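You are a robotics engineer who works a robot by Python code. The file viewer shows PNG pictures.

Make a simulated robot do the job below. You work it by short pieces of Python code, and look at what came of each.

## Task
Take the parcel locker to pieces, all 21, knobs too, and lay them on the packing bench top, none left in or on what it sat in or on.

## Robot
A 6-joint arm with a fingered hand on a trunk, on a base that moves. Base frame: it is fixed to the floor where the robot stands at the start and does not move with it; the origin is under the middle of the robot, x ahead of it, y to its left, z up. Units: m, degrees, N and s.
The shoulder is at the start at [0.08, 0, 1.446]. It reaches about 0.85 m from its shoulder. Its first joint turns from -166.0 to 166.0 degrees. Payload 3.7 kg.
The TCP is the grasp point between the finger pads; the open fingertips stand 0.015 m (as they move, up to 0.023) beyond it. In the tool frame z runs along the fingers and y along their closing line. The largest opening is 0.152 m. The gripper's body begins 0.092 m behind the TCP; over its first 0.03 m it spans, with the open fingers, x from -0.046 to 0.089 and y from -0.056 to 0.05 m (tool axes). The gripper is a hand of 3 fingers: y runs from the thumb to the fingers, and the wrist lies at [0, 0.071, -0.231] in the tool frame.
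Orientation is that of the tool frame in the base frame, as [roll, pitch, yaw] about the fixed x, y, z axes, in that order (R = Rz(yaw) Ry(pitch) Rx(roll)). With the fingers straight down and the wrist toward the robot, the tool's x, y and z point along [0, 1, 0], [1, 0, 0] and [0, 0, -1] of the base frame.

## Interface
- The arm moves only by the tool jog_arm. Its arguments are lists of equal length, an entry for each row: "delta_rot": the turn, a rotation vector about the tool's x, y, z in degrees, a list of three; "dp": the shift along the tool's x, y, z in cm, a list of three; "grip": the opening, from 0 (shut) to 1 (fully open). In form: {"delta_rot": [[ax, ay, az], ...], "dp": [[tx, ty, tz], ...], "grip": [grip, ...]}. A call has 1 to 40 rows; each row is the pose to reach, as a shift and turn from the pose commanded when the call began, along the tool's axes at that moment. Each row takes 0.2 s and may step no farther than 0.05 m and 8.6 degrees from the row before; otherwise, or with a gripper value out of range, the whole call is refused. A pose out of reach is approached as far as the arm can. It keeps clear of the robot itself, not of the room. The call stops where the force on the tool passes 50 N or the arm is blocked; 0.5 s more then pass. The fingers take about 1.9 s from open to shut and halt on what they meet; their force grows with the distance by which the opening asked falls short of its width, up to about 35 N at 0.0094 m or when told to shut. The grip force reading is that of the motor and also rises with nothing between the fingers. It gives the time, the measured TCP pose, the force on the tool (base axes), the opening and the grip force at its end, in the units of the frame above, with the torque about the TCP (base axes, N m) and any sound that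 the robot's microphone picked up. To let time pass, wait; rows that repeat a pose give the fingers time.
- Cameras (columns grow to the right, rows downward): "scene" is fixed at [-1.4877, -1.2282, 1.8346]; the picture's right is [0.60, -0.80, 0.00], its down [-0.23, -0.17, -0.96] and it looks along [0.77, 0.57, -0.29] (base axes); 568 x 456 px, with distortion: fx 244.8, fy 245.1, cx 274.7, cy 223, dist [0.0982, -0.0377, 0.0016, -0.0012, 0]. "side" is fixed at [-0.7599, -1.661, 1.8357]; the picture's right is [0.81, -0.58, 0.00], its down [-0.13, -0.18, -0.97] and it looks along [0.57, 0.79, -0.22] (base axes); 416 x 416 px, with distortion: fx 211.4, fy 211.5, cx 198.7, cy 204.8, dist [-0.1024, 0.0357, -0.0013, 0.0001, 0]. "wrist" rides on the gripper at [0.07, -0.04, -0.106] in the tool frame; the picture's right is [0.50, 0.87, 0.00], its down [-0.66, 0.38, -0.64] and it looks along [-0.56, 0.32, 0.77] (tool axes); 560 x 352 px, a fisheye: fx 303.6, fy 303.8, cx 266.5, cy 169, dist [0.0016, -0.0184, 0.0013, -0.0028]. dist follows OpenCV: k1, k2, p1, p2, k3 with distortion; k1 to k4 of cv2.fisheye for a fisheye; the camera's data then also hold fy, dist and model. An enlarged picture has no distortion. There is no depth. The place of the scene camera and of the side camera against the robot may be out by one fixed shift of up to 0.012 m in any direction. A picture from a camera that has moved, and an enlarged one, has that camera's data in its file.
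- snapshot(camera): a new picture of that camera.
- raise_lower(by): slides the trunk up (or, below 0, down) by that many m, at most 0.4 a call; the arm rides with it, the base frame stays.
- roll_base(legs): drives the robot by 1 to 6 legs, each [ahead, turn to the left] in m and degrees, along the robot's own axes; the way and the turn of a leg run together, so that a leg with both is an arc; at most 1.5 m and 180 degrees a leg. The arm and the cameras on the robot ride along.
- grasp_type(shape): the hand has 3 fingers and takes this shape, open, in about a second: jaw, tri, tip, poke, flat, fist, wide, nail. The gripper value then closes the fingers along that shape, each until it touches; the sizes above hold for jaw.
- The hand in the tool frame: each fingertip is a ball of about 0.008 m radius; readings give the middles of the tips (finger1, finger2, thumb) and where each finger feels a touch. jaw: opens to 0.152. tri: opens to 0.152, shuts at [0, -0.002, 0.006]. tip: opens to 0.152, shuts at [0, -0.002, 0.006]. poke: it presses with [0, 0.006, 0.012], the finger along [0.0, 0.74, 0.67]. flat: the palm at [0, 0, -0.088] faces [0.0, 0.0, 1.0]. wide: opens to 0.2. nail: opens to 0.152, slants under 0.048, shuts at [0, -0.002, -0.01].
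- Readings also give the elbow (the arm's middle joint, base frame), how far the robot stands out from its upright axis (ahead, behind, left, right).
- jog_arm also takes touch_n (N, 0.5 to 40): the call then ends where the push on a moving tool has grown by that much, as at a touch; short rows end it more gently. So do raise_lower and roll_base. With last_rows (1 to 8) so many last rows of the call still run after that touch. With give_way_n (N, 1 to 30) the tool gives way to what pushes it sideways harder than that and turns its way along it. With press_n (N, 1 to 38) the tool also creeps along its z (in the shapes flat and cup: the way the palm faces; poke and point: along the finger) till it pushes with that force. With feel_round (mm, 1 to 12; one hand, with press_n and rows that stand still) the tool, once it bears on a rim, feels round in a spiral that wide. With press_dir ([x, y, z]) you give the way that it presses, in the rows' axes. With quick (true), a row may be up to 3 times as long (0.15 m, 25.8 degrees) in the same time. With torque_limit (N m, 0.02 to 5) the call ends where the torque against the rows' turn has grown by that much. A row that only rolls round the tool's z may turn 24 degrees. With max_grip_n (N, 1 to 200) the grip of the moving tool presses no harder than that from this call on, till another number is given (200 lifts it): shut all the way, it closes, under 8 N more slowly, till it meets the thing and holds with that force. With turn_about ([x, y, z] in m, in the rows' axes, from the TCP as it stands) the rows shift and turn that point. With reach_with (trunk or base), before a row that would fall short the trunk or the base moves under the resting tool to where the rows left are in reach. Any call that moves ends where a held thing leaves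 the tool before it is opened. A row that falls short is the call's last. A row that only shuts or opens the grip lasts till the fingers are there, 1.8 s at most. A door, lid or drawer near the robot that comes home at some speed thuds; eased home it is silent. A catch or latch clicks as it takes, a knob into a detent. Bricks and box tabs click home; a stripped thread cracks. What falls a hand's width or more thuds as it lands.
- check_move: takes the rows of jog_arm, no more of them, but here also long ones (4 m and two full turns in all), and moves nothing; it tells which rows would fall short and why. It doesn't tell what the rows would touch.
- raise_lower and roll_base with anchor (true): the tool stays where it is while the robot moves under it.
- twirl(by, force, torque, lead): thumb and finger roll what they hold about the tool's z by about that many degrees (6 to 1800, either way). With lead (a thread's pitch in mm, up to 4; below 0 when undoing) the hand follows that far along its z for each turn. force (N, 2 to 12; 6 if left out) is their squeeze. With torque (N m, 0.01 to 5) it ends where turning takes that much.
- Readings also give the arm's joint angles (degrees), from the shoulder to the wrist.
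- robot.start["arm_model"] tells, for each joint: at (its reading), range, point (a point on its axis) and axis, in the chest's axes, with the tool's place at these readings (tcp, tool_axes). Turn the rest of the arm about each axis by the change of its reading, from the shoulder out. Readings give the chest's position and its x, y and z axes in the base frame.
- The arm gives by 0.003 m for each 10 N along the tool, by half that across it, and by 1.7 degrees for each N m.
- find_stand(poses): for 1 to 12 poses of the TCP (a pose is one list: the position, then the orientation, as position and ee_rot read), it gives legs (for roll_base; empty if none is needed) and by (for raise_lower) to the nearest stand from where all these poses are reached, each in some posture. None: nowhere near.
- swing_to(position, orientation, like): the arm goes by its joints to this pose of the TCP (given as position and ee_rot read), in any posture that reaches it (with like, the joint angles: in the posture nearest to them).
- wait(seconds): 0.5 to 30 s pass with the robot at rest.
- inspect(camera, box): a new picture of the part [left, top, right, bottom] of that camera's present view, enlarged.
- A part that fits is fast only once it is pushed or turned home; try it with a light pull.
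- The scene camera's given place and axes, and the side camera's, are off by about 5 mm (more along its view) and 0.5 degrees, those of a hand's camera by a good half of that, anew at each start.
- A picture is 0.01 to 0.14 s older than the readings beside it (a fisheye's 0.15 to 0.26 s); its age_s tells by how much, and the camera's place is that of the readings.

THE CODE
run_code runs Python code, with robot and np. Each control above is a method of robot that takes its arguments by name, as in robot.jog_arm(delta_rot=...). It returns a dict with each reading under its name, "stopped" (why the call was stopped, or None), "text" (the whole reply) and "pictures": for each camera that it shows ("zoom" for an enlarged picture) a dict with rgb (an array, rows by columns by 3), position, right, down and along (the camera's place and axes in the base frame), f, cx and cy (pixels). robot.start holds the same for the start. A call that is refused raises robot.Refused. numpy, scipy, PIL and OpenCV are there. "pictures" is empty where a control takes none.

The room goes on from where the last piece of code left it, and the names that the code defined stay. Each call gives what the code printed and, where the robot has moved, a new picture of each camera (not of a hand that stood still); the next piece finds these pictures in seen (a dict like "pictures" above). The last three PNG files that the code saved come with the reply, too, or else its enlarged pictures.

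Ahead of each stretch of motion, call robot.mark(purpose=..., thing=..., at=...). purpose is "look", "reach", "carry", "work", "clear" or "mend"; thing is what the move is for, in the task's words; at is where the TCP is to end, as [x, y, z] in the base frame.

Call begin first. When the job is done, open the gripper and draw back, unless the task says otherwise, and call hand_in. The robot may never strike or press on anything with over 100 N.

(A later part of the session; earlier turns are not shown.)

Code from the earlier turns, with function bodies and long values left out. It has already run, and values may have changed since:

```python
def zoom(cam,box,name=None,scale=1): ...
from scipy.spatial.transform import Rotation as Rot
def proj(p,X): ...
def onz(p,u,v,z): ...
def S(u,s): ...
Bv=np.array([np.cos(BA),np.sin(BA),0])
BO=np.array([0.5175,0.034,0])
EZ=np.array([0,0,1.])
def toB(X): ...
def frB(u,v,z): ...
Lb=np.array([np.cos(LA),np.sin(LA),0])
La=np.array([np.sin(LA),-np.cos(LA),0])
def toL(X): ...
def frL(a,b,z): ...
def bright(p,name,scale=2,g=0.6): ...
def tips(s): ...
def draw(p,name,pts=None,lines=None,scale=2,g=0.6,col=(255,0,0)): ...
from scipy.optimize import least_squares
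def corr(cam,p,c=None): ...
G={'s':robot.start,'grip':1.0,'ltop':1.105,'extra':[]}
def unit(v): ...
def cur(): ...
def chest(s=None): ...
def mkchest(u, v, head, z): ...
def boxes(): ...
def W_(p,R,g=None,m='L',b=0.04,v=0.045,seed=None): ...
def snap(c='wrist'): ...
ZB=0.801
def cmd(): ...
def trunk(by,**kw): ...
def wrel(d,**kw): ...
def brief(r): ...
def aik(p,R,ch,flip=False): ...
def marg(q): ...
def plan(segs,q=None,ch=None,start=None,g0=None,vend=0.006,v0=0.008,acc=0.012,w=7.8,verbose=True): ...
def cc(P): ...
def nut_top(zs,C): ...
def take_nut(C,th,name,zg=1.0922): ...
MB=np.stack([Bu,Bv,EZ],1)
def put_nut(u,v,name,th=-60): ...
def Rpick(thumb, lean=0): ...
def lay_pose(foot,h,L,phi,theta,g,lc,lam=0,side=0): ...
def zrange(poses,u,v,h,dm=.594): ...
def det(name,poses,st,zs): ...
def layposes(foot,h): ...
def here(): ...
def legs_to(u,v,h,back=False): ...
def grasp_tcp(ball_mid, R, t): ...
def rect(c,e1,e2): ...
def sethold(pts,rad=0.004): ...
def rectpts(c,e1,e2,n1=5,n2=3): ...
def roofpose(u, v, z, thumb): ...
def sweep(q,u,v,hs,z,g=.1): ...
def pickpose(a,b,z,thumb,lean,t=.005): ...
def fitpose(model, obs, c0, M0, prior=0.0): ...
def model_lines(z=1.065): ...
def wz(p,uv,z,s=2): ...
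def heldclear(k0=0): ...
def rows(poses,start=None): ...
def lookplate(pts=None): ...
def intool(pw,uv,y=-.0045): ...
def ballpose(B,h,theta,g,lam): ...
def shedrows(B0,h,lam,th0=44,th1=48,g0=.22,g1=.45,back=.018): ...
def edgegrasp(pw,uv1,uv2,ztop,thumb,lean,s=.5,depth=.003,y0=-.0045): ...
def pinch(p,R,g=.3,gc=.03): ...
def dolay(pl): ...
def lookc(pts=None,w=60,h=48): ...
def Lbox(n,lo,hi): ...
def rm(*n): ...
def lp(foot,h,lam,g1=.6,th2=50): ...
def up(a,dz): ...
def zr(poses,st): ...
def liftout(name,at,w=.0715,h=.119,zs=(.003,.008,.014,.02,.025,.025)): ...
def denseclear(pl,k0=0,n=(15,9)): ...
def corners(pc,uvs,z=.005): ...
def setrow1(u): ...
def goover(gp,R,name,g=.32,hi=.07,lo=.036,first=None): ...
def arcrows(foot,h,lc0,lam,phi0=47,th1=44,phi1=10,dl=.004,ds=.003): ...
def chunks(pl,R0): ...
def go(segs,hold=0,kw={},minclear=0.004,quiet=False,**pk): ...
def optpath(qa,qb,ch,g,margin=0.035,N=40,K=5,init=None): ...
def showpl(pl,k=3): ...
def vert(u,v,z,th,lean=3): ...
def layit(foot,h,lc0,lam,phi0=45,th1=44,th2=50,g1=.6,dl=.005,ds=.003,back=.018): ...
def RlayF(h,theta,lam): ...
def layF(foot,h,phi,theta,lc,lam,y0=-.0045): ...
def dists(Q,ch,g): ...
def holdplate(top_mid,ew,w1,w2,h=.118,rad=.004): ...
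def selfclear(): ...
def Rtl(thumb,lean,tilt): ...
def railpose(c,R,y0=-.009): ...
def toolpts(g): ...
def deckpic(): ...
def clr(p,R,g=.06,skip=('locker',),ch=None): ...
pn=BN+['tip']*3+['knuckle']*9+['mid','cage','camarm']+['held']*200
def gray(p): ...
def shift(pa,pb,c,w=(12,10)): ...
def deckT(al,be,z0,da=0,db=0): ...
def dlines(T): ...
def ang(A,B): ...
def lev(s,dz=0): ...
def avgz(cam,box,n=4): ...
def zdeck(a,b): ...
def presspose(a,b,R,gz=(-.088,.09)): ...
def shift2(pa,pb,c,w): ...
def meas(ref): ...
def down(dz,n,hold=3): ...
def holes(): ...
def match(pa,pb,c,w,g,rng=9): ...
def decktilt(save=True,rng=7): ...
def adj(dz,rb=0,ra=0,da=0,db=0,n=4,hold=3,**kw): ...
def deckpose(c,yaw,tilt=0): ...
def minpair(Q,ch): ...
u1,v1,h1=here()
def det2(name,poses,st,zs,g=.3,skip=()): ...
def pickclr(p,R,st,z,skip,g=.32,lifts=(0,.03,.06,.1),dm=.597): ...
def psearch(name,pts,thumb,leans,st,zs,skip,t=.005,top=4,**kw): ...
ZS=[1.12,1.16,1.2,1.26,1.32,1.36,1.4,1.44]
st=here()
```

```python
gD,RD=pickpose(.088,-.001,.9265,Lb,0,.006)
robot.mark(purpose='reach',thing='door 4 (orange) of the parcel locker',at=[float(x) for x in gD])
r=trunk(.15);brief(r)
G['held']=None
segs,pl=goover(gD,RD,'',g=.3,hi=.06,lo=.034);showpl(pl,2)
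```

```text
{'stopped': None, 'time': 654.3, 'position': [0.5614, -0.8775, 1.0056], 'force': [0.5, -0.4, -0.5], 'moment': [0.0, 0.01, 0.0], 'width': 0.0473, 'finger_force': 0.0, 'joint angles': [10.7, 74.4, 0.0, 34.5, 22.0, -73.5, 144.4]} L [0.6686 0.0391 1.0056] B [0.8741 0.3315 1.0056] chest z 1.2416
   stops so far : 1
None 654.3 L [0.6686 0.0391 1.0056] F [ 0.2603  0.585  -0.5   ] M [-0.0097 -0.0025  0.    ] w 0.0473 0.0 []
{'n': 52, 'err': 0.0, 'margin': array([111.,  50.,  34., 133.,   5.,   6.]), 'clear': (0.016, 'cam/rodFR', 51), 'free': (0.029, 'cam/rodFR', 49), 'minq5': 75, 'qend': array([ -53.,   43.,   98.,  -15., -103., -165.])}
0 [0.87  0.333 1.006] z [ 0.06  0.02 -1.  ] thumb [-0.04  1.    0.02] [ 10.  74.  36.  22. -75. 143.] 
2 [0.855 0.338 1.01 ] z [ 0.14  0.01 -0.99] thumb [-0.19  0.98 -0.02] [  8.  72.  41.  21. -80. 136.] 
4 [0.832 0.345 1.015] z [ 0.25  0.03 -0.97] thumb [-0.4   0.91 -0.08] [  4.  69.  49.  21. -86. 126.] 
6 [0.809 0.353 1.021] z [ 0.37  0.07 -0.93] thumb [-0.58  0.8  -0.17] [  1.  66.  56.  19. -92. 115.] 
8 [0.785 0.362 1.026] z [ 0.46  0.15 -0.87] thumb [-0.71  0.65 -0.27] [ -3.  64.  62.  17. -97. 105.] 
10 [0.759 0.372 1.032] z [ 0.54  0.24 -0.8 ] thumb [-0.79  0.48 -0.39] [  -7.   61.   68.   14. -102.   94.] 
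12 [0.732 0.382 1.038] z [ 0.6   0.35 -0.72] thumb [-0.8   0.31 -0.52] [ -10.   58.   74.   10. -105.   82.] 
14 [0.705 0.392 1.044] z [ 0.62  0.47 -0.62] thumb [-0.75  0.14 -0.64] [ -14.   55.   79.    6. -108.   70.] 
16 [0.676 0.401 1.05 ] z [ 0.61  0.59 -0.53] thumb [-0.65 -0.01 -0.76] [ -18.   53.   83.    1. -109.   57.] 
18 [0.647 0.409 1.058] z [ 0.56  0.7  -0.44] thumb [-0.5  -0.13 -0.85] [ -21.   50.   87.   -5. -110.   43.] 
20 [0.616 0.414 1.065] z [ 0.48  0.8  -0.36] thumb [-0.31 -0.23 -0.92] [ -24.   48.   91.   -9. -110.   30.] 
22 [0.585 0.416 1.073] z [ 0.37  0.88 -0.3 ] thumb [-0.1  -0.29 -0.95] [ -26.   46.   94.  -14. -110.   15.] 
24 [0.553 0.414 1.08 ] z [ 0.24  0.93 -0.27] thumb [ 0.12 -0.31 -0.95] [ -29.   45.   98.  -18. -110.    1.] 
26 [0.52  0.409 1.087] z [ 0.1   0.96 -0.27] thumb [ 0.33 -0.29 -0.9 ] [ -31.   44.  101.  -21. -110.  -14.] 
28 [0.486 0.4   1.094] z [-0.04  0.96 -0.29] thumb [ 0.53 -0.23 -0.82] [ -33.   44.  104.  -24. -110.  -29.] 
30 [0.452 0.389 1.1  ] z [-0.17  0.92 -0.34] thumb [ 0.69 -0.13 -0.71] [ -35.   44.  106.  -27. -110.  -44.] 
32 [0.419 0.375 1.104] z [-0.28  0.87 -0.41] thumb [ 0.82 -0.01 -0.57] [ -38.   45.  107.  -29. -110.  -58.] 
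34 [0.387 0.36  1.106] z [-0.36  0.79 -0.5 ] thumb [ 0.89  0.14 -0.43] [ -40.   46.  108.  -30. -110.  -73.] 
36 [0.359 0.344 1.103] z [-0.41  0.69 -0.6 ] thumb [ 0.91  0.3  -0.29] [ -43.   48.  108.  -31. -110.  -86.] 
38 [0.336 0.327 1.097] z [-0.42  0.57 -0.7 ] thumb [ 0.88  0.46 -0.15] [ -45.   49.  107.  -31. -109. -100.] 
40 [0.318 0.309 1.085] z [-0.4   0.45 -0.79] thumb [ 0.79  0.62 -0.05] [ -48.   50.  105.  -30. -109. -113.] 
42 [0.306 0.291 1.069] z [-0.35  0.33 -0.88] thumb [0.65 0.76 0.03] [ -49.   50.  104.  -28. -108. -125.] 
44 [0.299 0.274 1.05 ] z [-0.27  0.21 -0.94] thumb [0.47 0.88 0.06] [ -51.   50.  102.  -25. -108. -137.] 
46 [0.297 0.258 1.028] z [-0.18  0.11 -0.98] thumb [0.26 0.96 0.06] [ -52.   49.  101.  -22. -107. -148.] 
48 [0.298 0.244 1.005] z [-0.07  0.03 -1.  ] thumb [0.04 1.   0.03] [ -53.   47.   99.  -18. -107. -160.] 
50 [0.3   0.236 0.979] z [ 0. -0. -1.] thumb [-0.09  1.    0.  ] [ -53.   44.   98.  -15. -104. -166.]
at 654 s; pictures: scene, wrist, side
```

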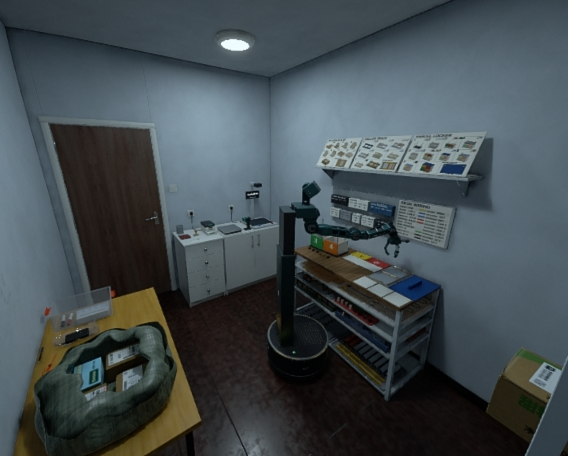

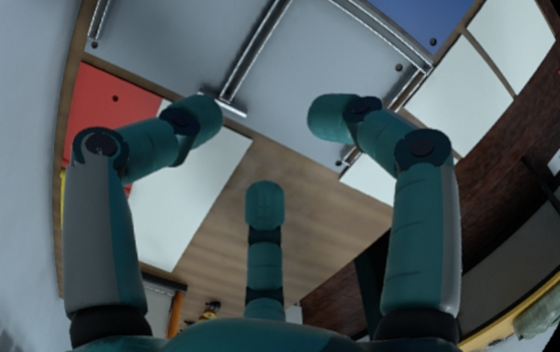

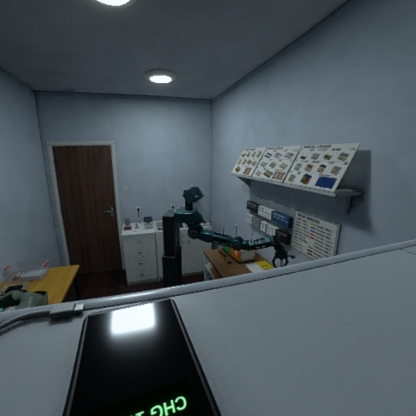

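```python
r=go(segs,hold=2,w=7.5,quiet=True);brief(r)
pw=corr('wrist',snap('wrist'));draw(pw,'w.png',lines=[[frL(0,-.002,.9365),frL(.167,0,.9365)]],pts=np.array([frL(.088,-.001,.9365),frL(.167,0,1.072)]))
ps=corr('side',zoom('side',[218,220,260,262]));draw(ps,'a.png',pts=tips(r))
```

```text
None 665.8 L [ 0.089  -0.0033  0.9649] F [ 1.2622 -0.083   0.4   ] M [ 0.0122 -0.0071 -0.02  ] w 0.0473 0.0 []
at 666 s; pictures: scene, wrist, side, w.png, a.png
```

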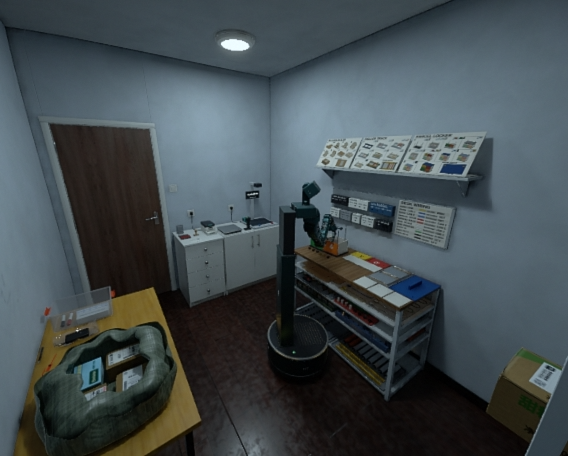

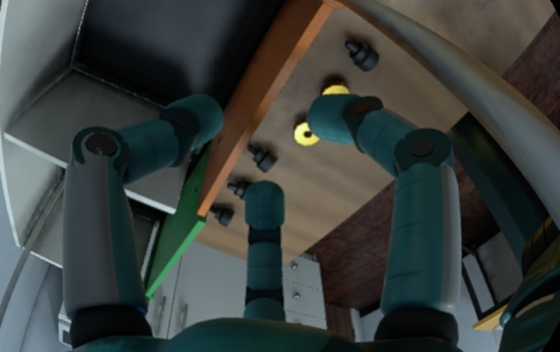

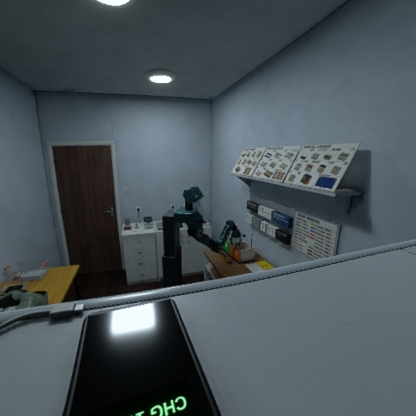

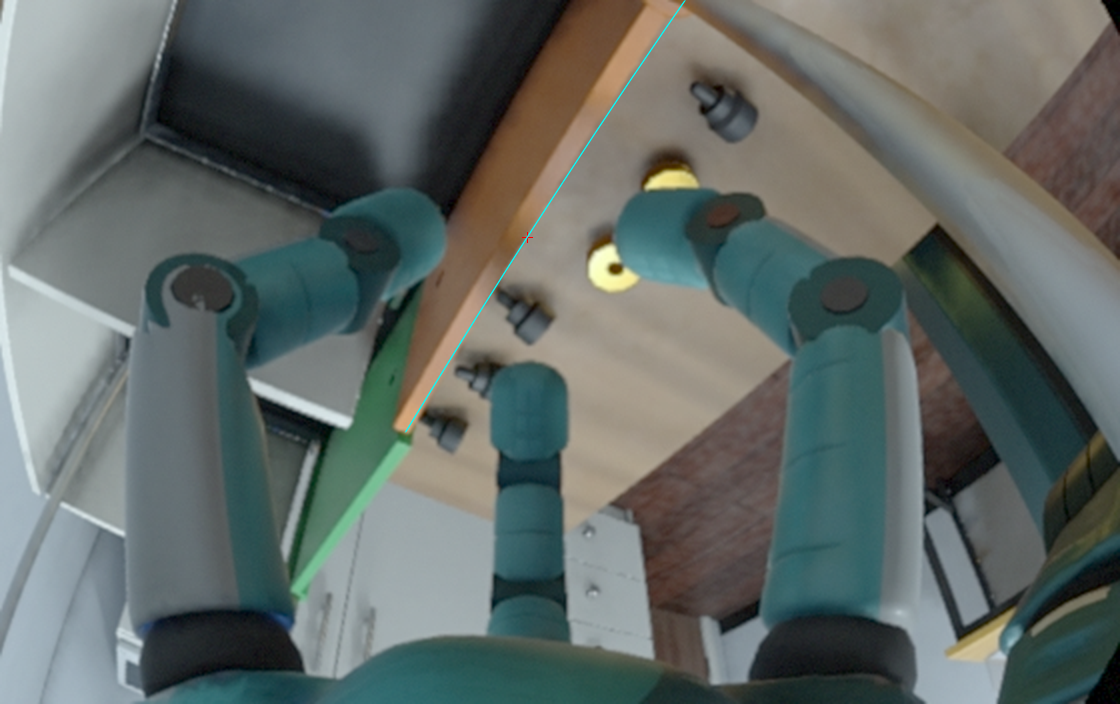

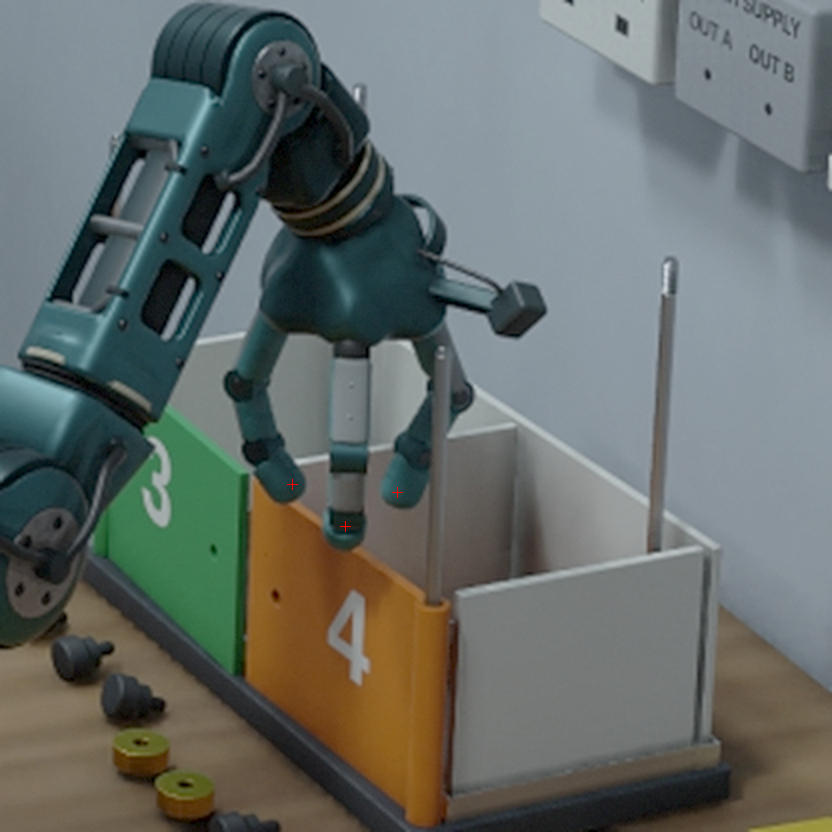

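```python
A=onz(pw,S(401,2),S(429,2),.9362);B=onz(pw,S(655,2),S(15,2),.9362)
gD,RD=edgegrasp(pw,(401,429),(655,15),.9362,Lb,0,s=.088/np.linalg.norm(B-A),depth=.0055)
print(toL(gD));bn=[b[0] for b in boxes()]+['column'];print(clr(gD,RD,.3,skip=('door4',)))
r=pinch(gD,RD,gc=0.0)
pw=corr('wrist',snap('wrist'));bright(pw,'w.png')
```

```text
ends [ 0.     -0.0003  0.9362] [0.1533 0.0034 0.9362] len 0.1532983561938395 yaw off 1.3840131220174114
[ 0.0881 -0.0027  0.9307]
(['cam/rodFR 0.020', 'knuckle/sideR 0.041', 'knuckle/door3 0.050'], array([ -53.,   39.,   96.,  -14.,  -97., -165.]))
None 667.8 L [ 0.0877 -0.0025  0.9328] F [-0.4675  0.6012  0.3   ] M [ 0.0147 -0.0168  0.    ] w 0.0473 0.0 []
None 670.2 L [ 0.0884 -0.0025  0.9304] F [-0.2719 -1.7251 -0.6   ] M [-0.0656  0.0138 -0.05  ] w 0.0104 35.2 []
[[0.0068, 0.0023, 0.002], [-0.0049, 0.003, 0.003], [0.0002, -0.0122, 0.0064]] [[0.0038, 0.0, 0.0057], [-0.0035, -0.001, 0.0061], [0.0001, -0.0078, 0.0058]]
at 670 s; pictures: scene, wrist, side, w.png
```

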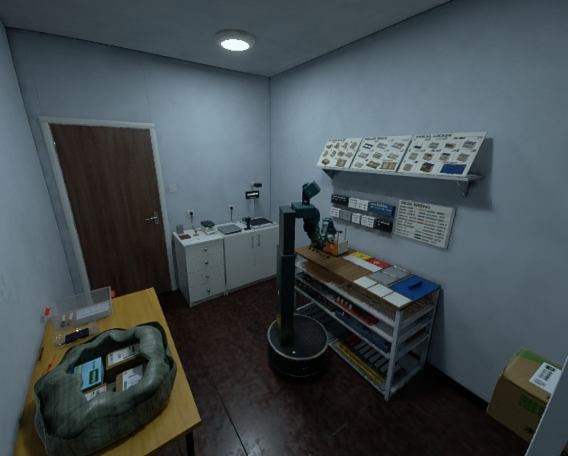

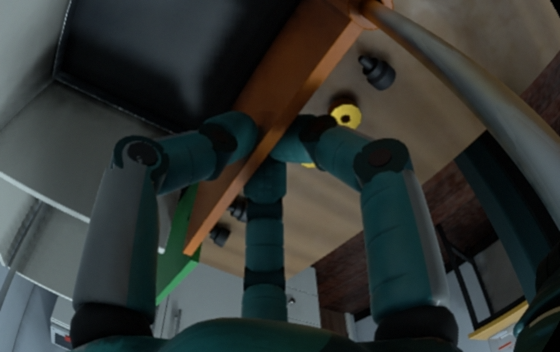

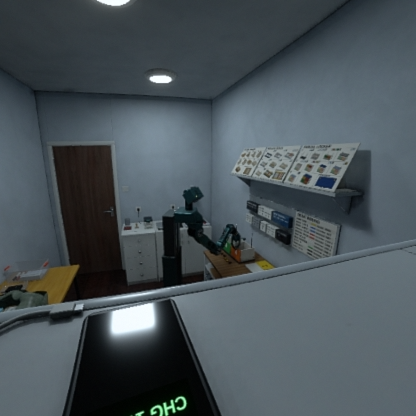

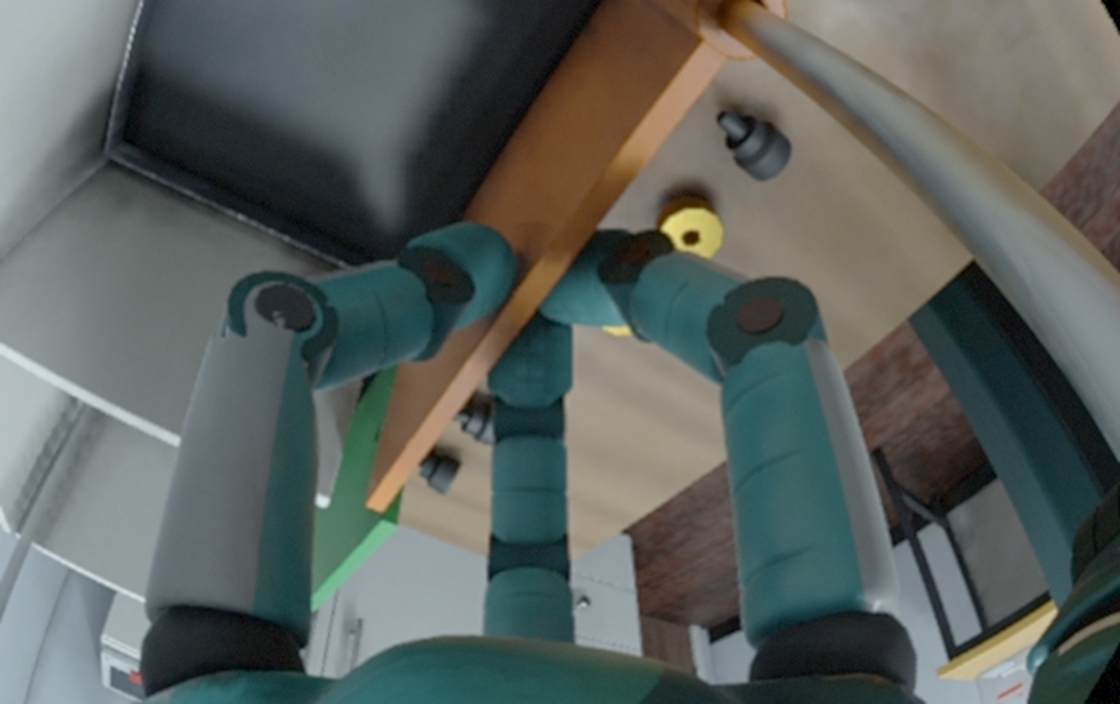

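```python
foot=frB(.675,.275,ZB);lam=0;lc0=.108
pT,RT=lay_pose(foot,Bv,.116,46,46,.079,lc0,lam)
robot.mark(purpose='carry',thing='door 4 (orange) of the parcel locker',at=[float(x) for x in pT])
A,B,m=G['edge'];holdplate(m,unit(B-A),.088,.088,.116,.004);rm('door4')
r=wrel([z*EZ-.0008*Lb for z in (.001,.004,.012,.027,.045,.063,.078)],quiet=True,touch_n=6);brief(r);print(r['fingertips'],r.get('touch'))
if not r['stopped']:
    r=trunk(.186,touch_n=5);brief(r)
pw=corr('wrist',snap('wrist'));bright(pw,'w.png')
ps=corr('side',zoom('side',[214,196,266,248]));P_,R_=cur();draw(ps,'a.png',pts=P_+G['held'][0]@R_.T)
```

```text
None 674.1 L [ 0.0886 -0.0017  1.0096] F [ 0.502  -1.5225 -1.    ] M [-0.0627 -0.0371 -0.03  ] w 0.011 35.5 []
[[0.0068, 0.0023, 0.002], [-0.0049, 0.003, 0.003], [-0.0002, -0.0126, 0.0058]] [[0.0043, 0.0001, 0.0056], [-0.0029, -0.0019, 0.0061], [-0.0002, -0.0078, 0.0045]]
{'stopped': None, 'time': 686.5, 'position': [0.6684, -0.3057, 1.1958], 'force': [0.8, 0.0, -0.8], 'moment': [0.0, -0.02, -0.02], 'width': 0.0114, 'finger_force': 34.4, 'joint angles': [-52.6, 48.5, 0.0, 98.2, -14.2, -108.1, -167.5]} L [ 0.0884 -0.0022  1.1958] B [0.2998 0.239  1.1958] chest z 1.4255
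   touch : [[0.0038, -0.0004, 0.0056], [-0.0038, -0.001, 0.005], [0.0, -0.008, 0.0049]]
   stops so far : 1
None 686.5 L [ 0.0884 -0.0022  1.1958] F [-0.2026  0.7739 -0.8   ] M [ 0.0193  0.0051 -0.02  ] w 0.0114 34.4 []
at 687 s; pictures: scene, wrist, side, w.png, a.png
```

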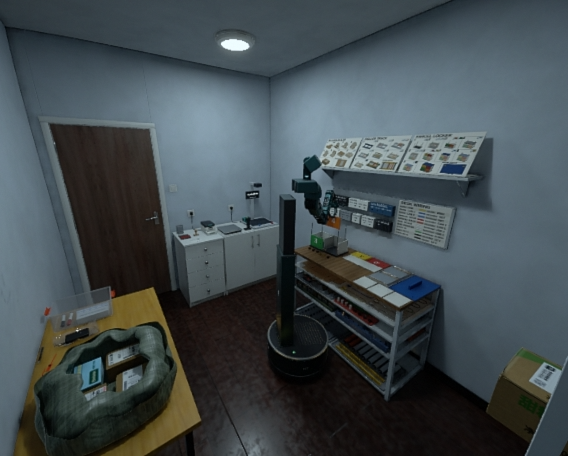

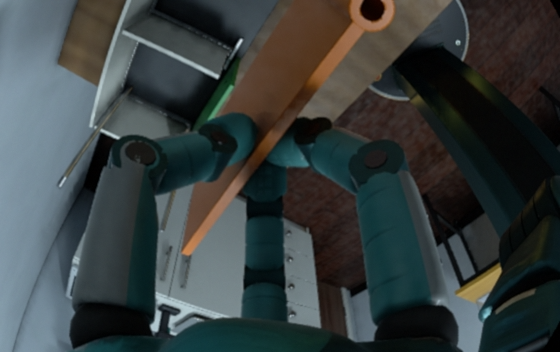

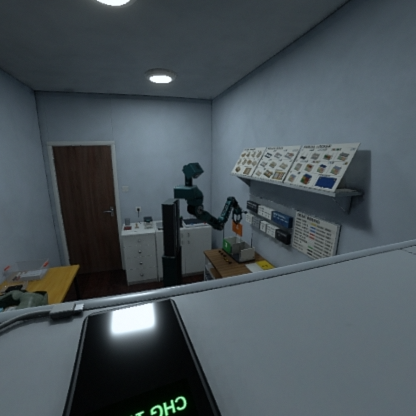

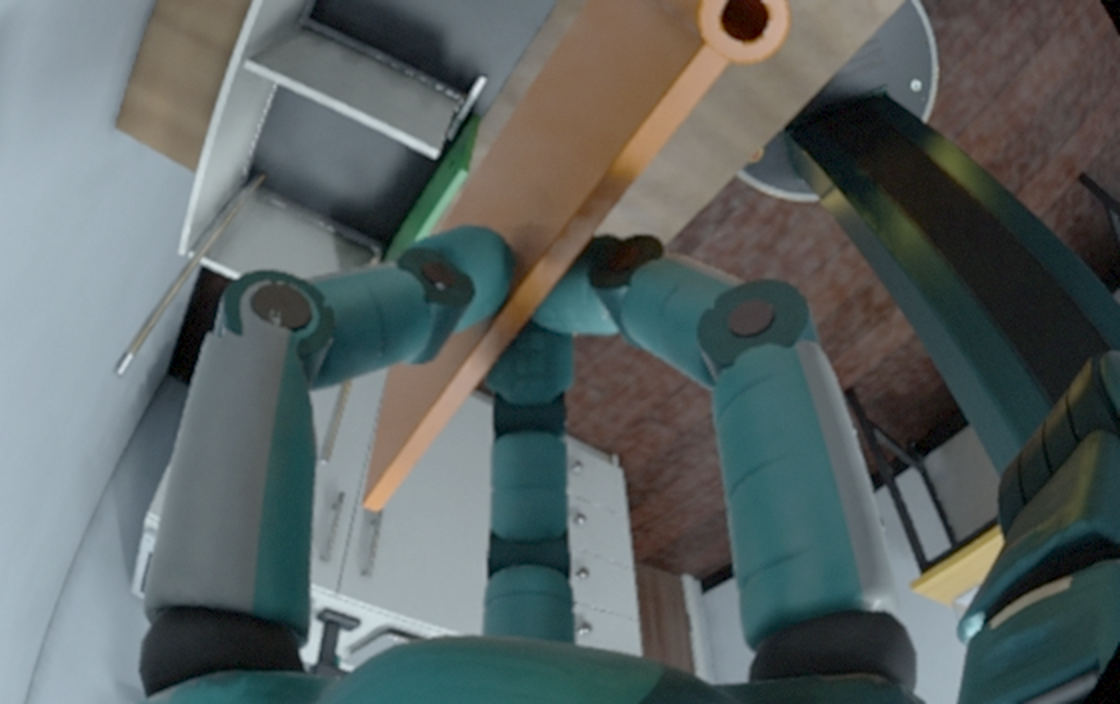

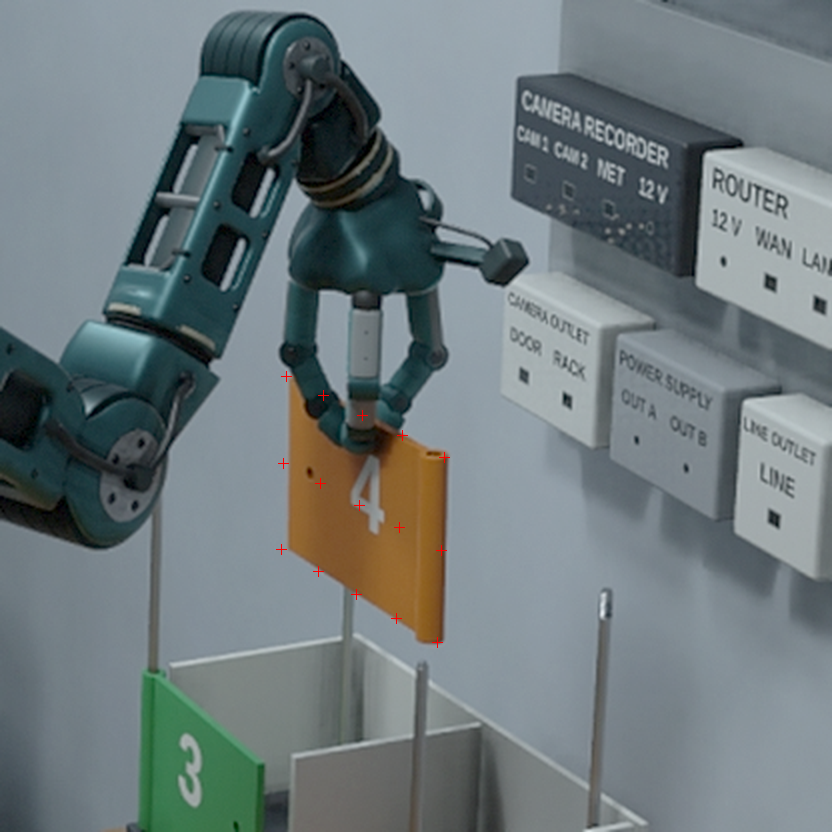

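```python
foot=frB(.678,.274,ZB)
pT,RT=lay_pose(foot,Bv,.116,46,46,.079,lc0,lam)
G['upright']=.3;p,R=cmd()
sg=W_(pT+.02*EZ-.003*Bv,RT,m='O',v=.036);sg['mg']=.04
segs=[W_(p+.022*La+.006*EZ,R,b=.015),sg]
pl=plan(segs,start=cmd(),w=7.5);showpl(pl,3);print(denseclear(pl,3))
```

```text
{'n': 35, 'err': 0.0, 'margin': array([113.,  72.,  47., 124.,   5.,   3.]), 'clear': (0.107, 'upper/column', 34), 'free': (0.009, 'held/deck', 34), 'minq5': 100, 'qend': array([   2.,   10.,   94.,    2., -100.,  -26.])}
0 [0.313 0.24  1.199] z [-0.01  0.   -1.  ] thumb [-0.11  0.99  0.  ] [ -51.   49.  100.  -13. -109. -169.] tilt 0
3 [0.378 0.273 1.218] z [-0.    0.02 -1.  ] thumb [0.15 0.99 0.02] [ -44.   52.   97.  -19. -110. -165.] tilt 1
6 [0.429 0.278 1.192] z [-0.    0.01 -1.  ] thumb [0.44 0.9  0.01] [ -40.   49.   96.  -27. -110. -156.] tilt 0
9 [0.479 0.269 1.145] z [-0.01 -0.   -1.  ] thumb [ 0.69  0.72 -0.01] [ -36.   43.   96.  -33. -110. -145.] tilt 0
12 [0.536 0.257 1.094] z [-0.01  0.   -1.  ] thumb [ 0.88  0.47 -0.01] [ -30.   38.   94.  -38. -109. -133.] tilt 0
15 [0.578 0.244 1.049] z [-0.04  0.06 -1.  ] thumb [ 0.98  0.19 -0.03] [ -25.   33.   92.  -39. -109. -118.] tilt 4
18 [0.603 0.235 1.016] z [-0.11  0.16 -0.98] thumb [ 0.99 -0.08 -0.12] [ -20.   29.   93.  -35. -109. -103.] tilt 11
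21 [0.621 0.229 0.993] z [-0.17  0.3  -0.94] thumb [ 0.91 -0.31 -0.27] [ -14.   25.   94.  -28. -110.  -87.] tilt 20
24 [0.637 0.225 0.975] z [-0.2   0.43 -0.88] thumb [ 0.76 -0.5  -0.42] [  -9.   21.   95.  -20. -110.  -72.] tilt 28
27 [0.651 0.22  0.957] z [-0.18  0.56 -0.81] thumb [ 0.54 -0.63 -0.55] [  -5.   18.   96.  -12. -108.  -57.] tilt 36
30 [0.665 0.211 0.934] z [-0.1   0.65 -0.75] thumb [ 0.28 -0.71 -0.65] [  -1.   14.   95.   -4. -104.  -41.] tilt 41
33 [0.677 0.198 0.911] z [-0.01  0.69 -0.72] thumb [ 0.03 -0.72 -0.69] [   1.   10.   94.    1. -100.  -28.] tilt 44
[('bench', 0.024), ('rodFR', 0.044), ('row34', 0.022), ('deck', 0.014)]
at 687 s; pictures: none, as the robot has not moved
```

```python
r=go(segs,quiet=True,w=7.5,hold=1);brief(r);print(r['fingertips'],r.get('touch'))
P_,R_=cur();H_=P_+G['held'][0]@R_.T;pc,pw=lookc(H_);print(toB(P_),toB(pT),[toB(x).round(3) for x in H_[[0,2,12,14]]])
```

```text
None 694.2 L [ 0.4628 -0.0778  0.9093] F [-1.0019  0.668  -0.6   ] M [0.0143 0.0244 0.05  ] w 0.0118 34.9 []
[[0.006, 0.0033, 0.0026], [-0.0049, 0.003, 0.003], [0.0007, -0.0121, 0.0055]] [[0.0042, 0.0002, 0.0044], [-0.0048, -0.0015, 0.005], [-0.0004, -0.0078, 0.0053]]
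[0.6795 0.1968 0.9093] [0.678  0.1991 0.8872] [array([0.768, 0.19 , 0.911]), array([0.768, 0.271, 0.828]), array([0.592, 0.189, 0.91 ]), array([0.592, 0.27 , 0.827])]
at 694 s; pictures: scene, wrist, side, b.png, w.png
```

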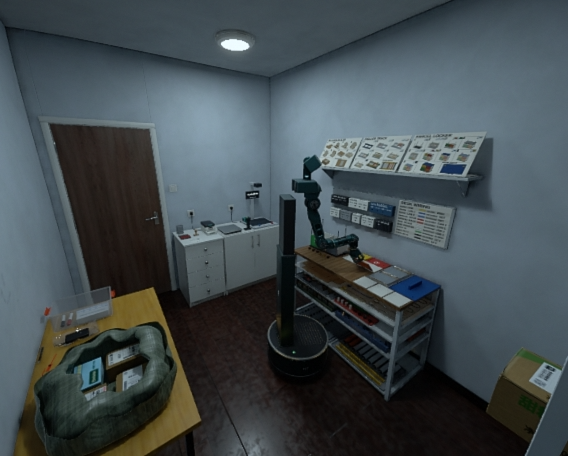

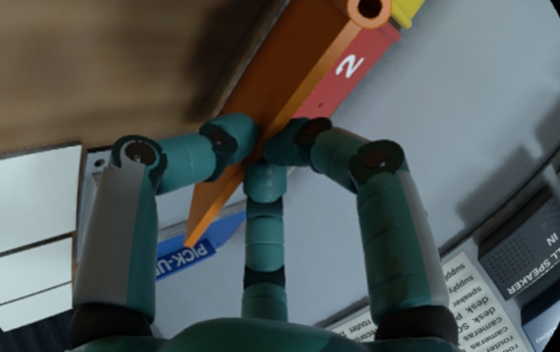

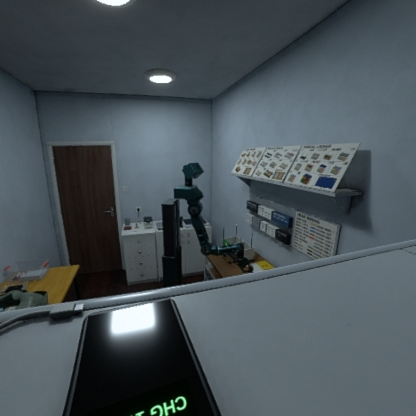

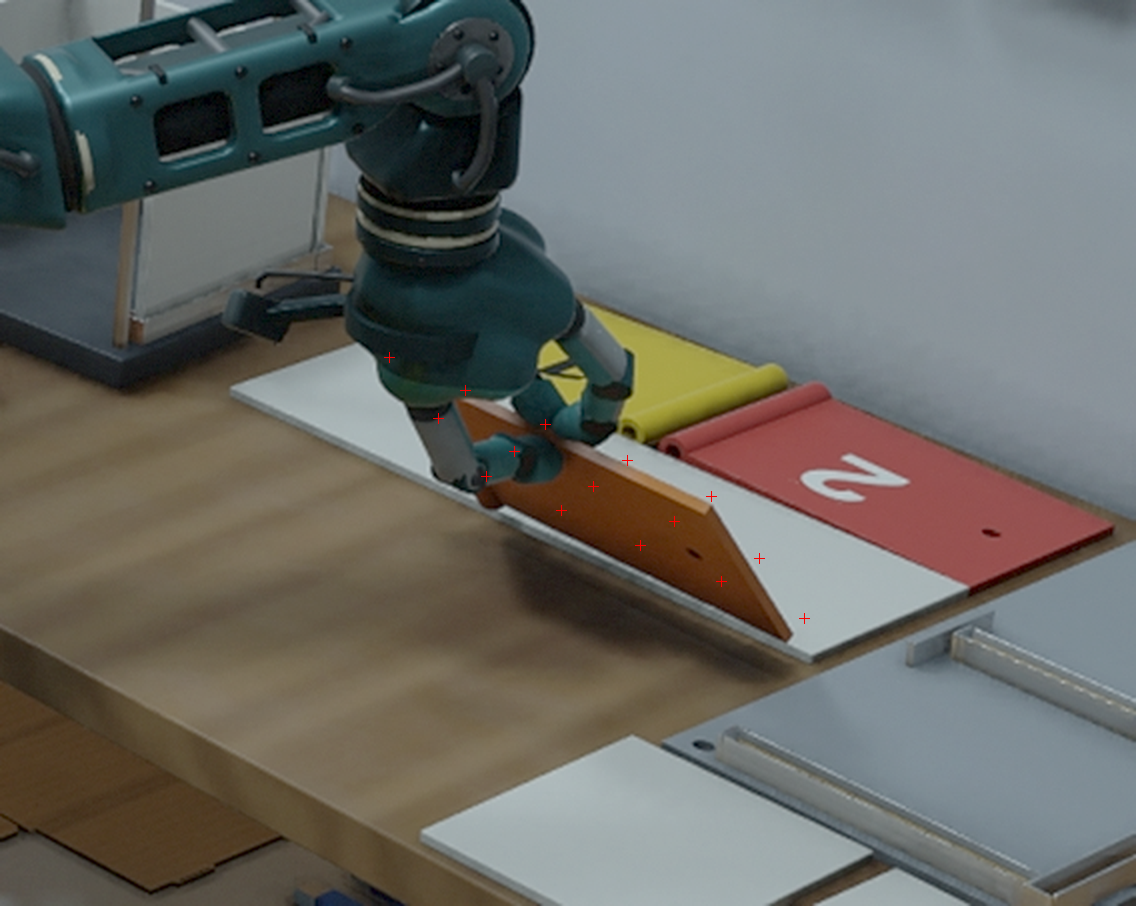

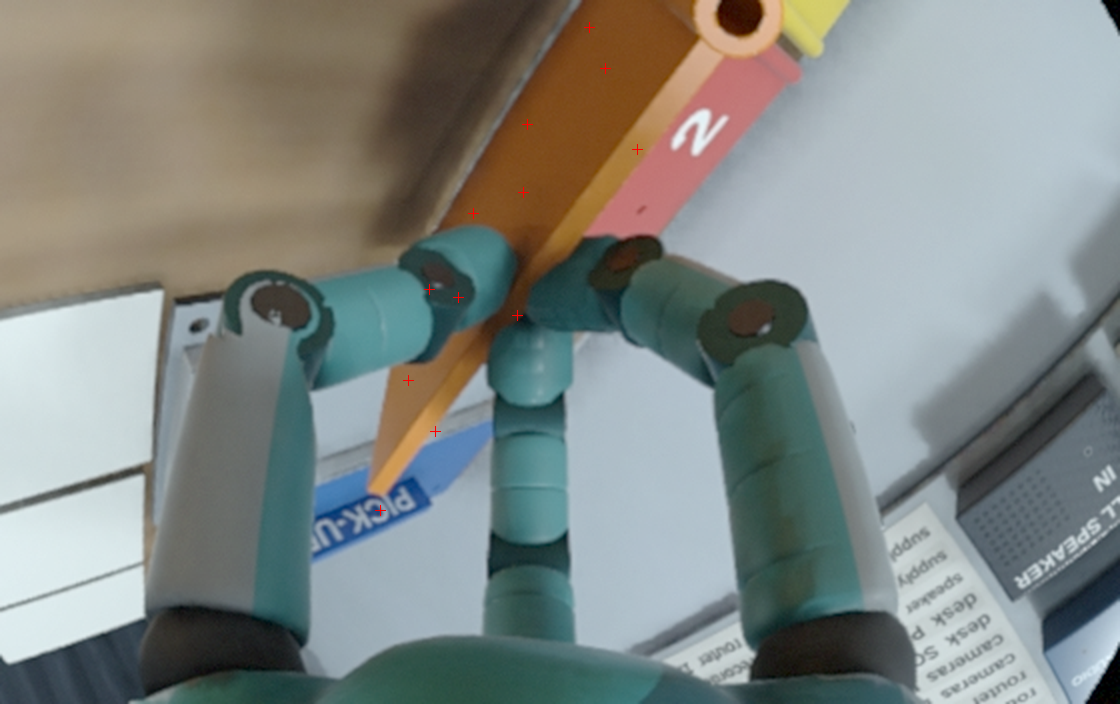

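```python
def platefit(obs,x0=None):
    # obs: (picture,uv at scale 2,(along edge,down)) ; fits shift down, shift along edge, droop, spin about the pinch
    g=G['plate'];P_,R_=cur();c=np.array([0,-.0045,.005]);n=np.cross(g['ew'],g['dn'])
    def pts(x,AZ):
        Rr=Rot.from_rotvec(x[2]*g['ew']+x[3]*n).as_matrix()
        return np.array([P_+R_@(c+Rr@(g['top']+(a+x[1])*g['ew']+(z+x[0])*g['dn']-c)) for a,z in AZ])
    def res(x):
        o=[]
        for p,uv,az in obs: o+=list((proj(p,pts(x,[az]))[0]-[S(uv[0],2),S(uv[1],2)]))
        return np.r_[o,x[1]*500,x[3]*10]
    s=least_squares(res,np.zeros(4),x_scale=[.001,.001,.01,.01]);print('slid %.1f mm, along %.1f mm, droop %.1f, spin %.1f deg'%(s.x[0]*1e3,s.x[1]*1e3,*np.degrees(s.x[2:])),s.fun.round(1))
    C=pts(s.x,[(-g['w1'],0),(-g['w1'],g['h']),(g['w2'],0),(g['w2'],g['h'])]);print([toB(x).round(4) for x in C]);return s.x,C
x_,C=platefit([(pw,(377,490),(-.088,0)),(pw,(738,12),(.080,0)),(pc,(708,509),(-.088,0)),(pc,(790,637),(-.088,.116)),(pc,(492,500),(.08,.116))])
```

```text
slid 4.3 mm, along -3.1 mm, droop 4.6, spin -2.2 deg [ 2.6  2.3  2.7 -3.3  8.4 -1.3  3.8  2.1 -1.7 -1.3 -1.5 -0.4]
[array([0.7711, 0.196 , 0.9055]), array([0.7666, 0.2696, 0.816 ]), array([0.5953, 0.1903, 0.9097]), array([0.5907, 0.264 , 0.8202])]
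at 694 s; pictures: none, as the robot has not moved
```

```python
pl=layit(frB(.677,.274,ZB),Bv,.110,0,phi0=46,th1=43,th2=47,g1=.55,dl=.003,ds=.001)
Q=np.array([aik(x[0],x[1],chest())[0] for x in pl]);Hs=G['held'];G['held']=None;D=dists(Q,chest(),.55)[0];G['held']=Hs
print([(b[0],round(float(D[:,:,k].min()),3)) for k,b in enumerate(boxes()) if D[:,:,k].min()<.04],np.array([marg(q).min() for q in Q]).min())
r=dolay(pl);pc,pw=lookc()
```

```text
[('bench', -0.015)] 17.085540603971836
None 698.1 L [ 0.4594 -0.0986  0.8554] F [ 0.1727 -0.2649  0.    ] M [-0.029  -0.0076 -0.01  ] w 0.0833 0.0 []
None [0.6779 0.1432 0.8165]
at 698 s; pictures: scene, wrist, side, b.png, w.png
```

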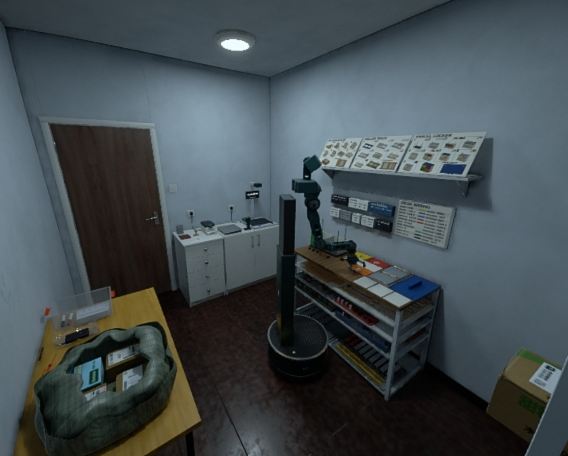

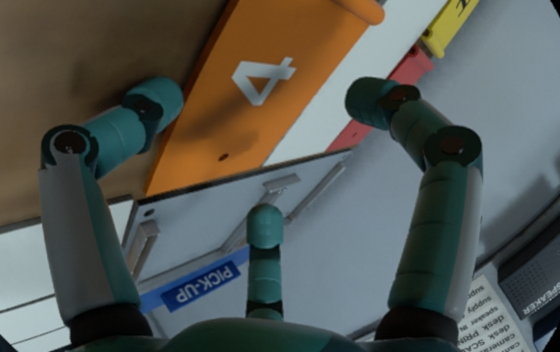

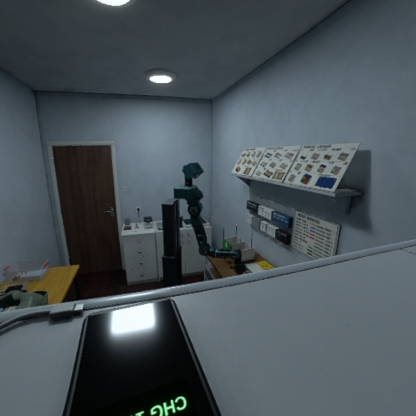

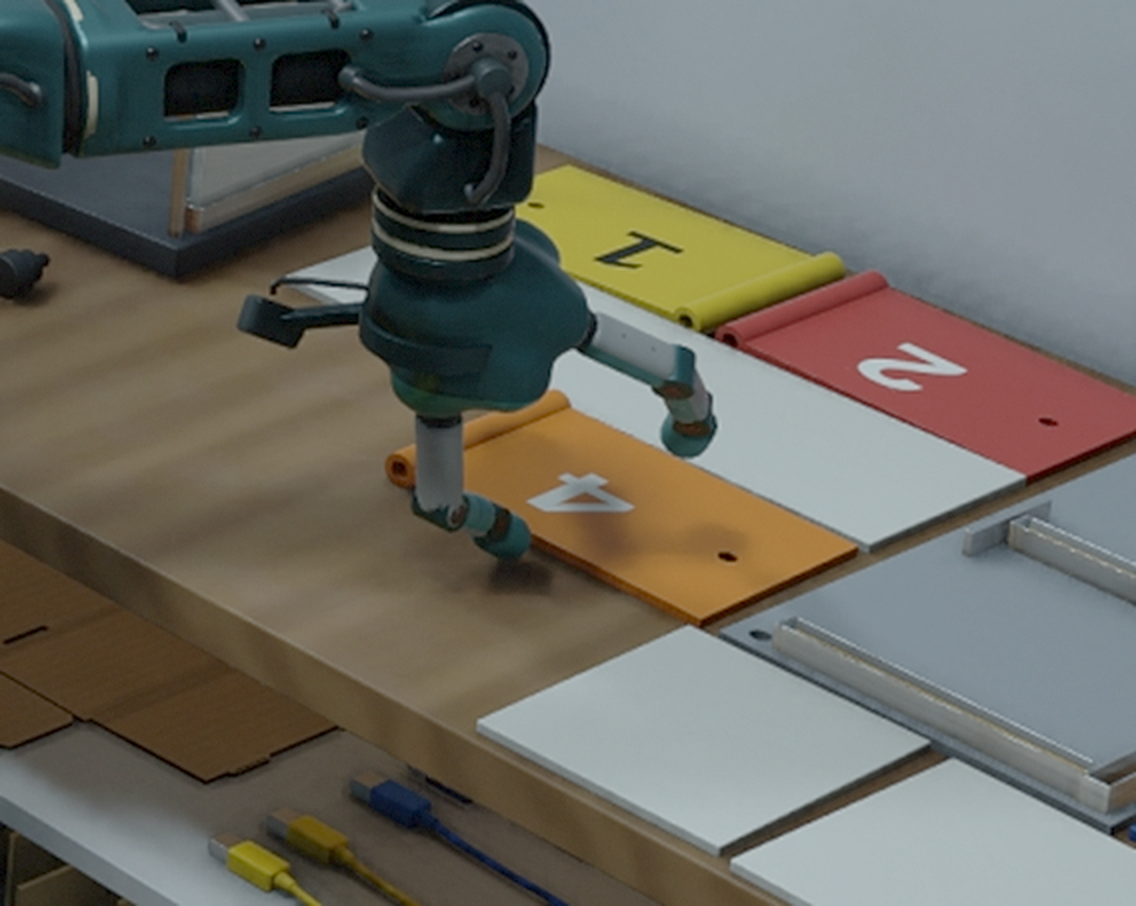

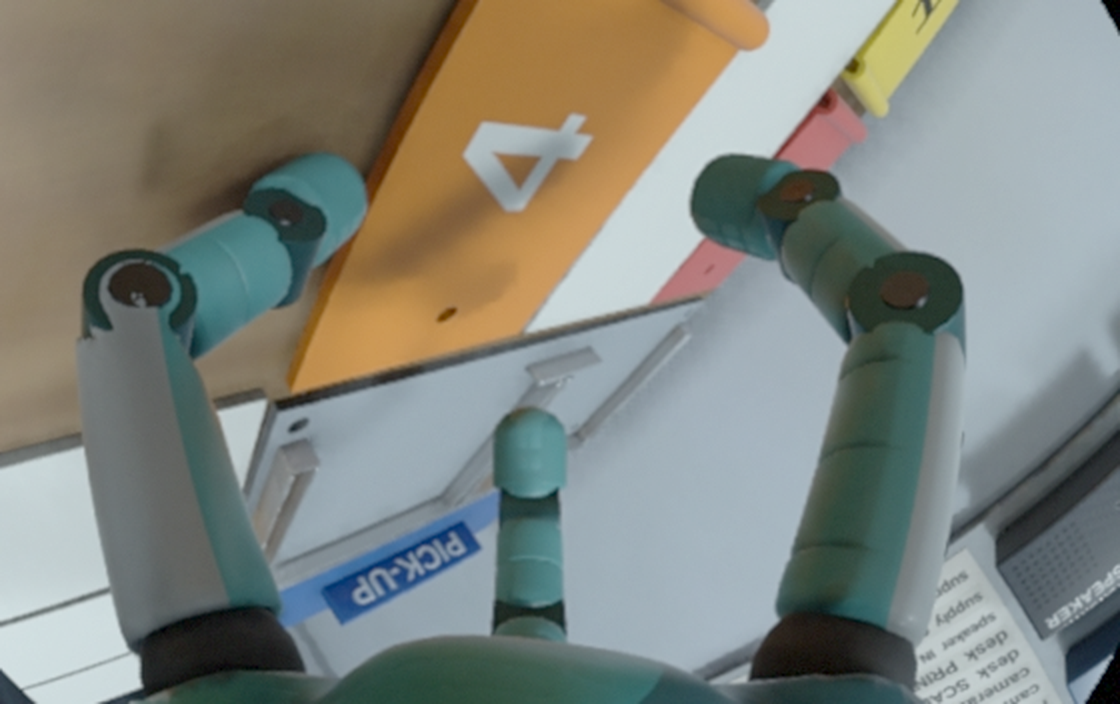

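```python
corners(pc,[(700,618),(857,549)],.006);corners(pc,[(400,467),(556,402)],.008)
G['extra']+=[('row2R',BO,MB,[.585,.155,ZB],[.77,.277,ZB+.016])]
gD,RD=pickpose(-.094,-.002,.9255,Lb,8,.006)
segs,pl=goover(gD,RD,'',g=.3,hi=.07,lo=.035,first=.03*EZ-.005*Bv);showpl(pl)
robot.mark(purpose='reach',thing='door 3 (green) of the parcel locker',at=[float(x) for x in gD])
print(zr(lp(frB(.495,.275,ZB),Bv,8,g1=.55,th2=47),here()))
```

```text
[0.7695 0.1588] [0.7686 0.2705] 
[0.6027 0.1584] [0.5991 0.2736] 
{'n': 29, 'err': 0.0, 'margin': array([ 96.,  72.,  48., 143.,   5.,  36.]), 'clear': (0.043, 'hand/rodFL', 28), 'free': (0.026, 'tip/row2R', 1), 'minq5': 60, 'qend': array([ -68.,   44.,   51.,  -21.,  -60., -134.])}
0 [0.677 0.173 0.865] z [ 0.    0.68 -0.73] thumb [ 0.   -0.73 -0.68] [  3.   6.  89.   1. -93. -28.] 
3 [0.638 0.196 0.918] z [-0.2   0.67 -0.72] thumb [ 0.2  -0.69 -0.69] [   0.   10.   96.    3. -103.  -40.] 
6 [0.584 0.221 0.965] z [-0.43  0.59 -0.69] thumb [ 0.45 -0.52 -0.72] [  -4.   15.   98.    4. -108.  -57.] 
9 [0.533 0.243 1.013] z [-0.6   0.46 -0.66] thumb [ 0.63 -0.24 -0.74] [  -9.   21.   99.    6. -109.  -73.] 
12 [0.478 0.26  1.064] z [-0.71  0.3  -0.64] thumb [ 0.69  0.1  -0.72] [ -15.   27.   98.    9. -110.  -88.] 
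15 [0.41  0.267 1.108] z [-0.73  0.1  -0.67] thumb [ 0.65  0.42 -0.64] [ -23.   35.   96.   10. -110. -101.] 
18 [0.33  0.266 1.106] z [-0.63 -0.07 -0.78] thumb [ 0.54  0.68 -0.5 ] [ -35.   40.   89.    4. -104. -114.] 
21 [0.248 0.253 1.07 ] z [-0.43 -0.15 -0.89] thumb [ 0.35  0.88 -0.32] [ -48.   42.   78.   -5.  -93. -126.] 
24 [0.167 0.235 1.026] z [-0.23 -0.1  -0.97] thumb [ 0.1   0.99 -0.13] [ -61.   44.   66.  -14.  -78. -134.] 
27 [0.119 0.219 0.979] z [-0.14 -0.01 -0.99] thumb [-0.09  1.    0.  ] [ -68.   44.   54.  -21.  -63. -135.] 
1.38-1.48
at 698 s; pictures: none, as the robot has not moved
```

```python
r=go(segs,hold=2,w=7.5,quiet=True);brief(r)
pw=corr('wrist',snap('wrist'));draw(pw,'w.png',lines=[[frL(-.173,0,.9365),frL(-.006,-.002,.9365)]],pts=np.array([frL(-.094,-.001,.9365),frL(-.173,0,1.072)]))
```

```text
None 704.5 L [-0.0916 -0.0072  0.9635] F [-0.0345  0.9213  0.2   ] M [0.0046 0.0219 0.04  ] w 0.0461 0.0 []
at 704 s; pictures: scene, wrist, side, w.png
```

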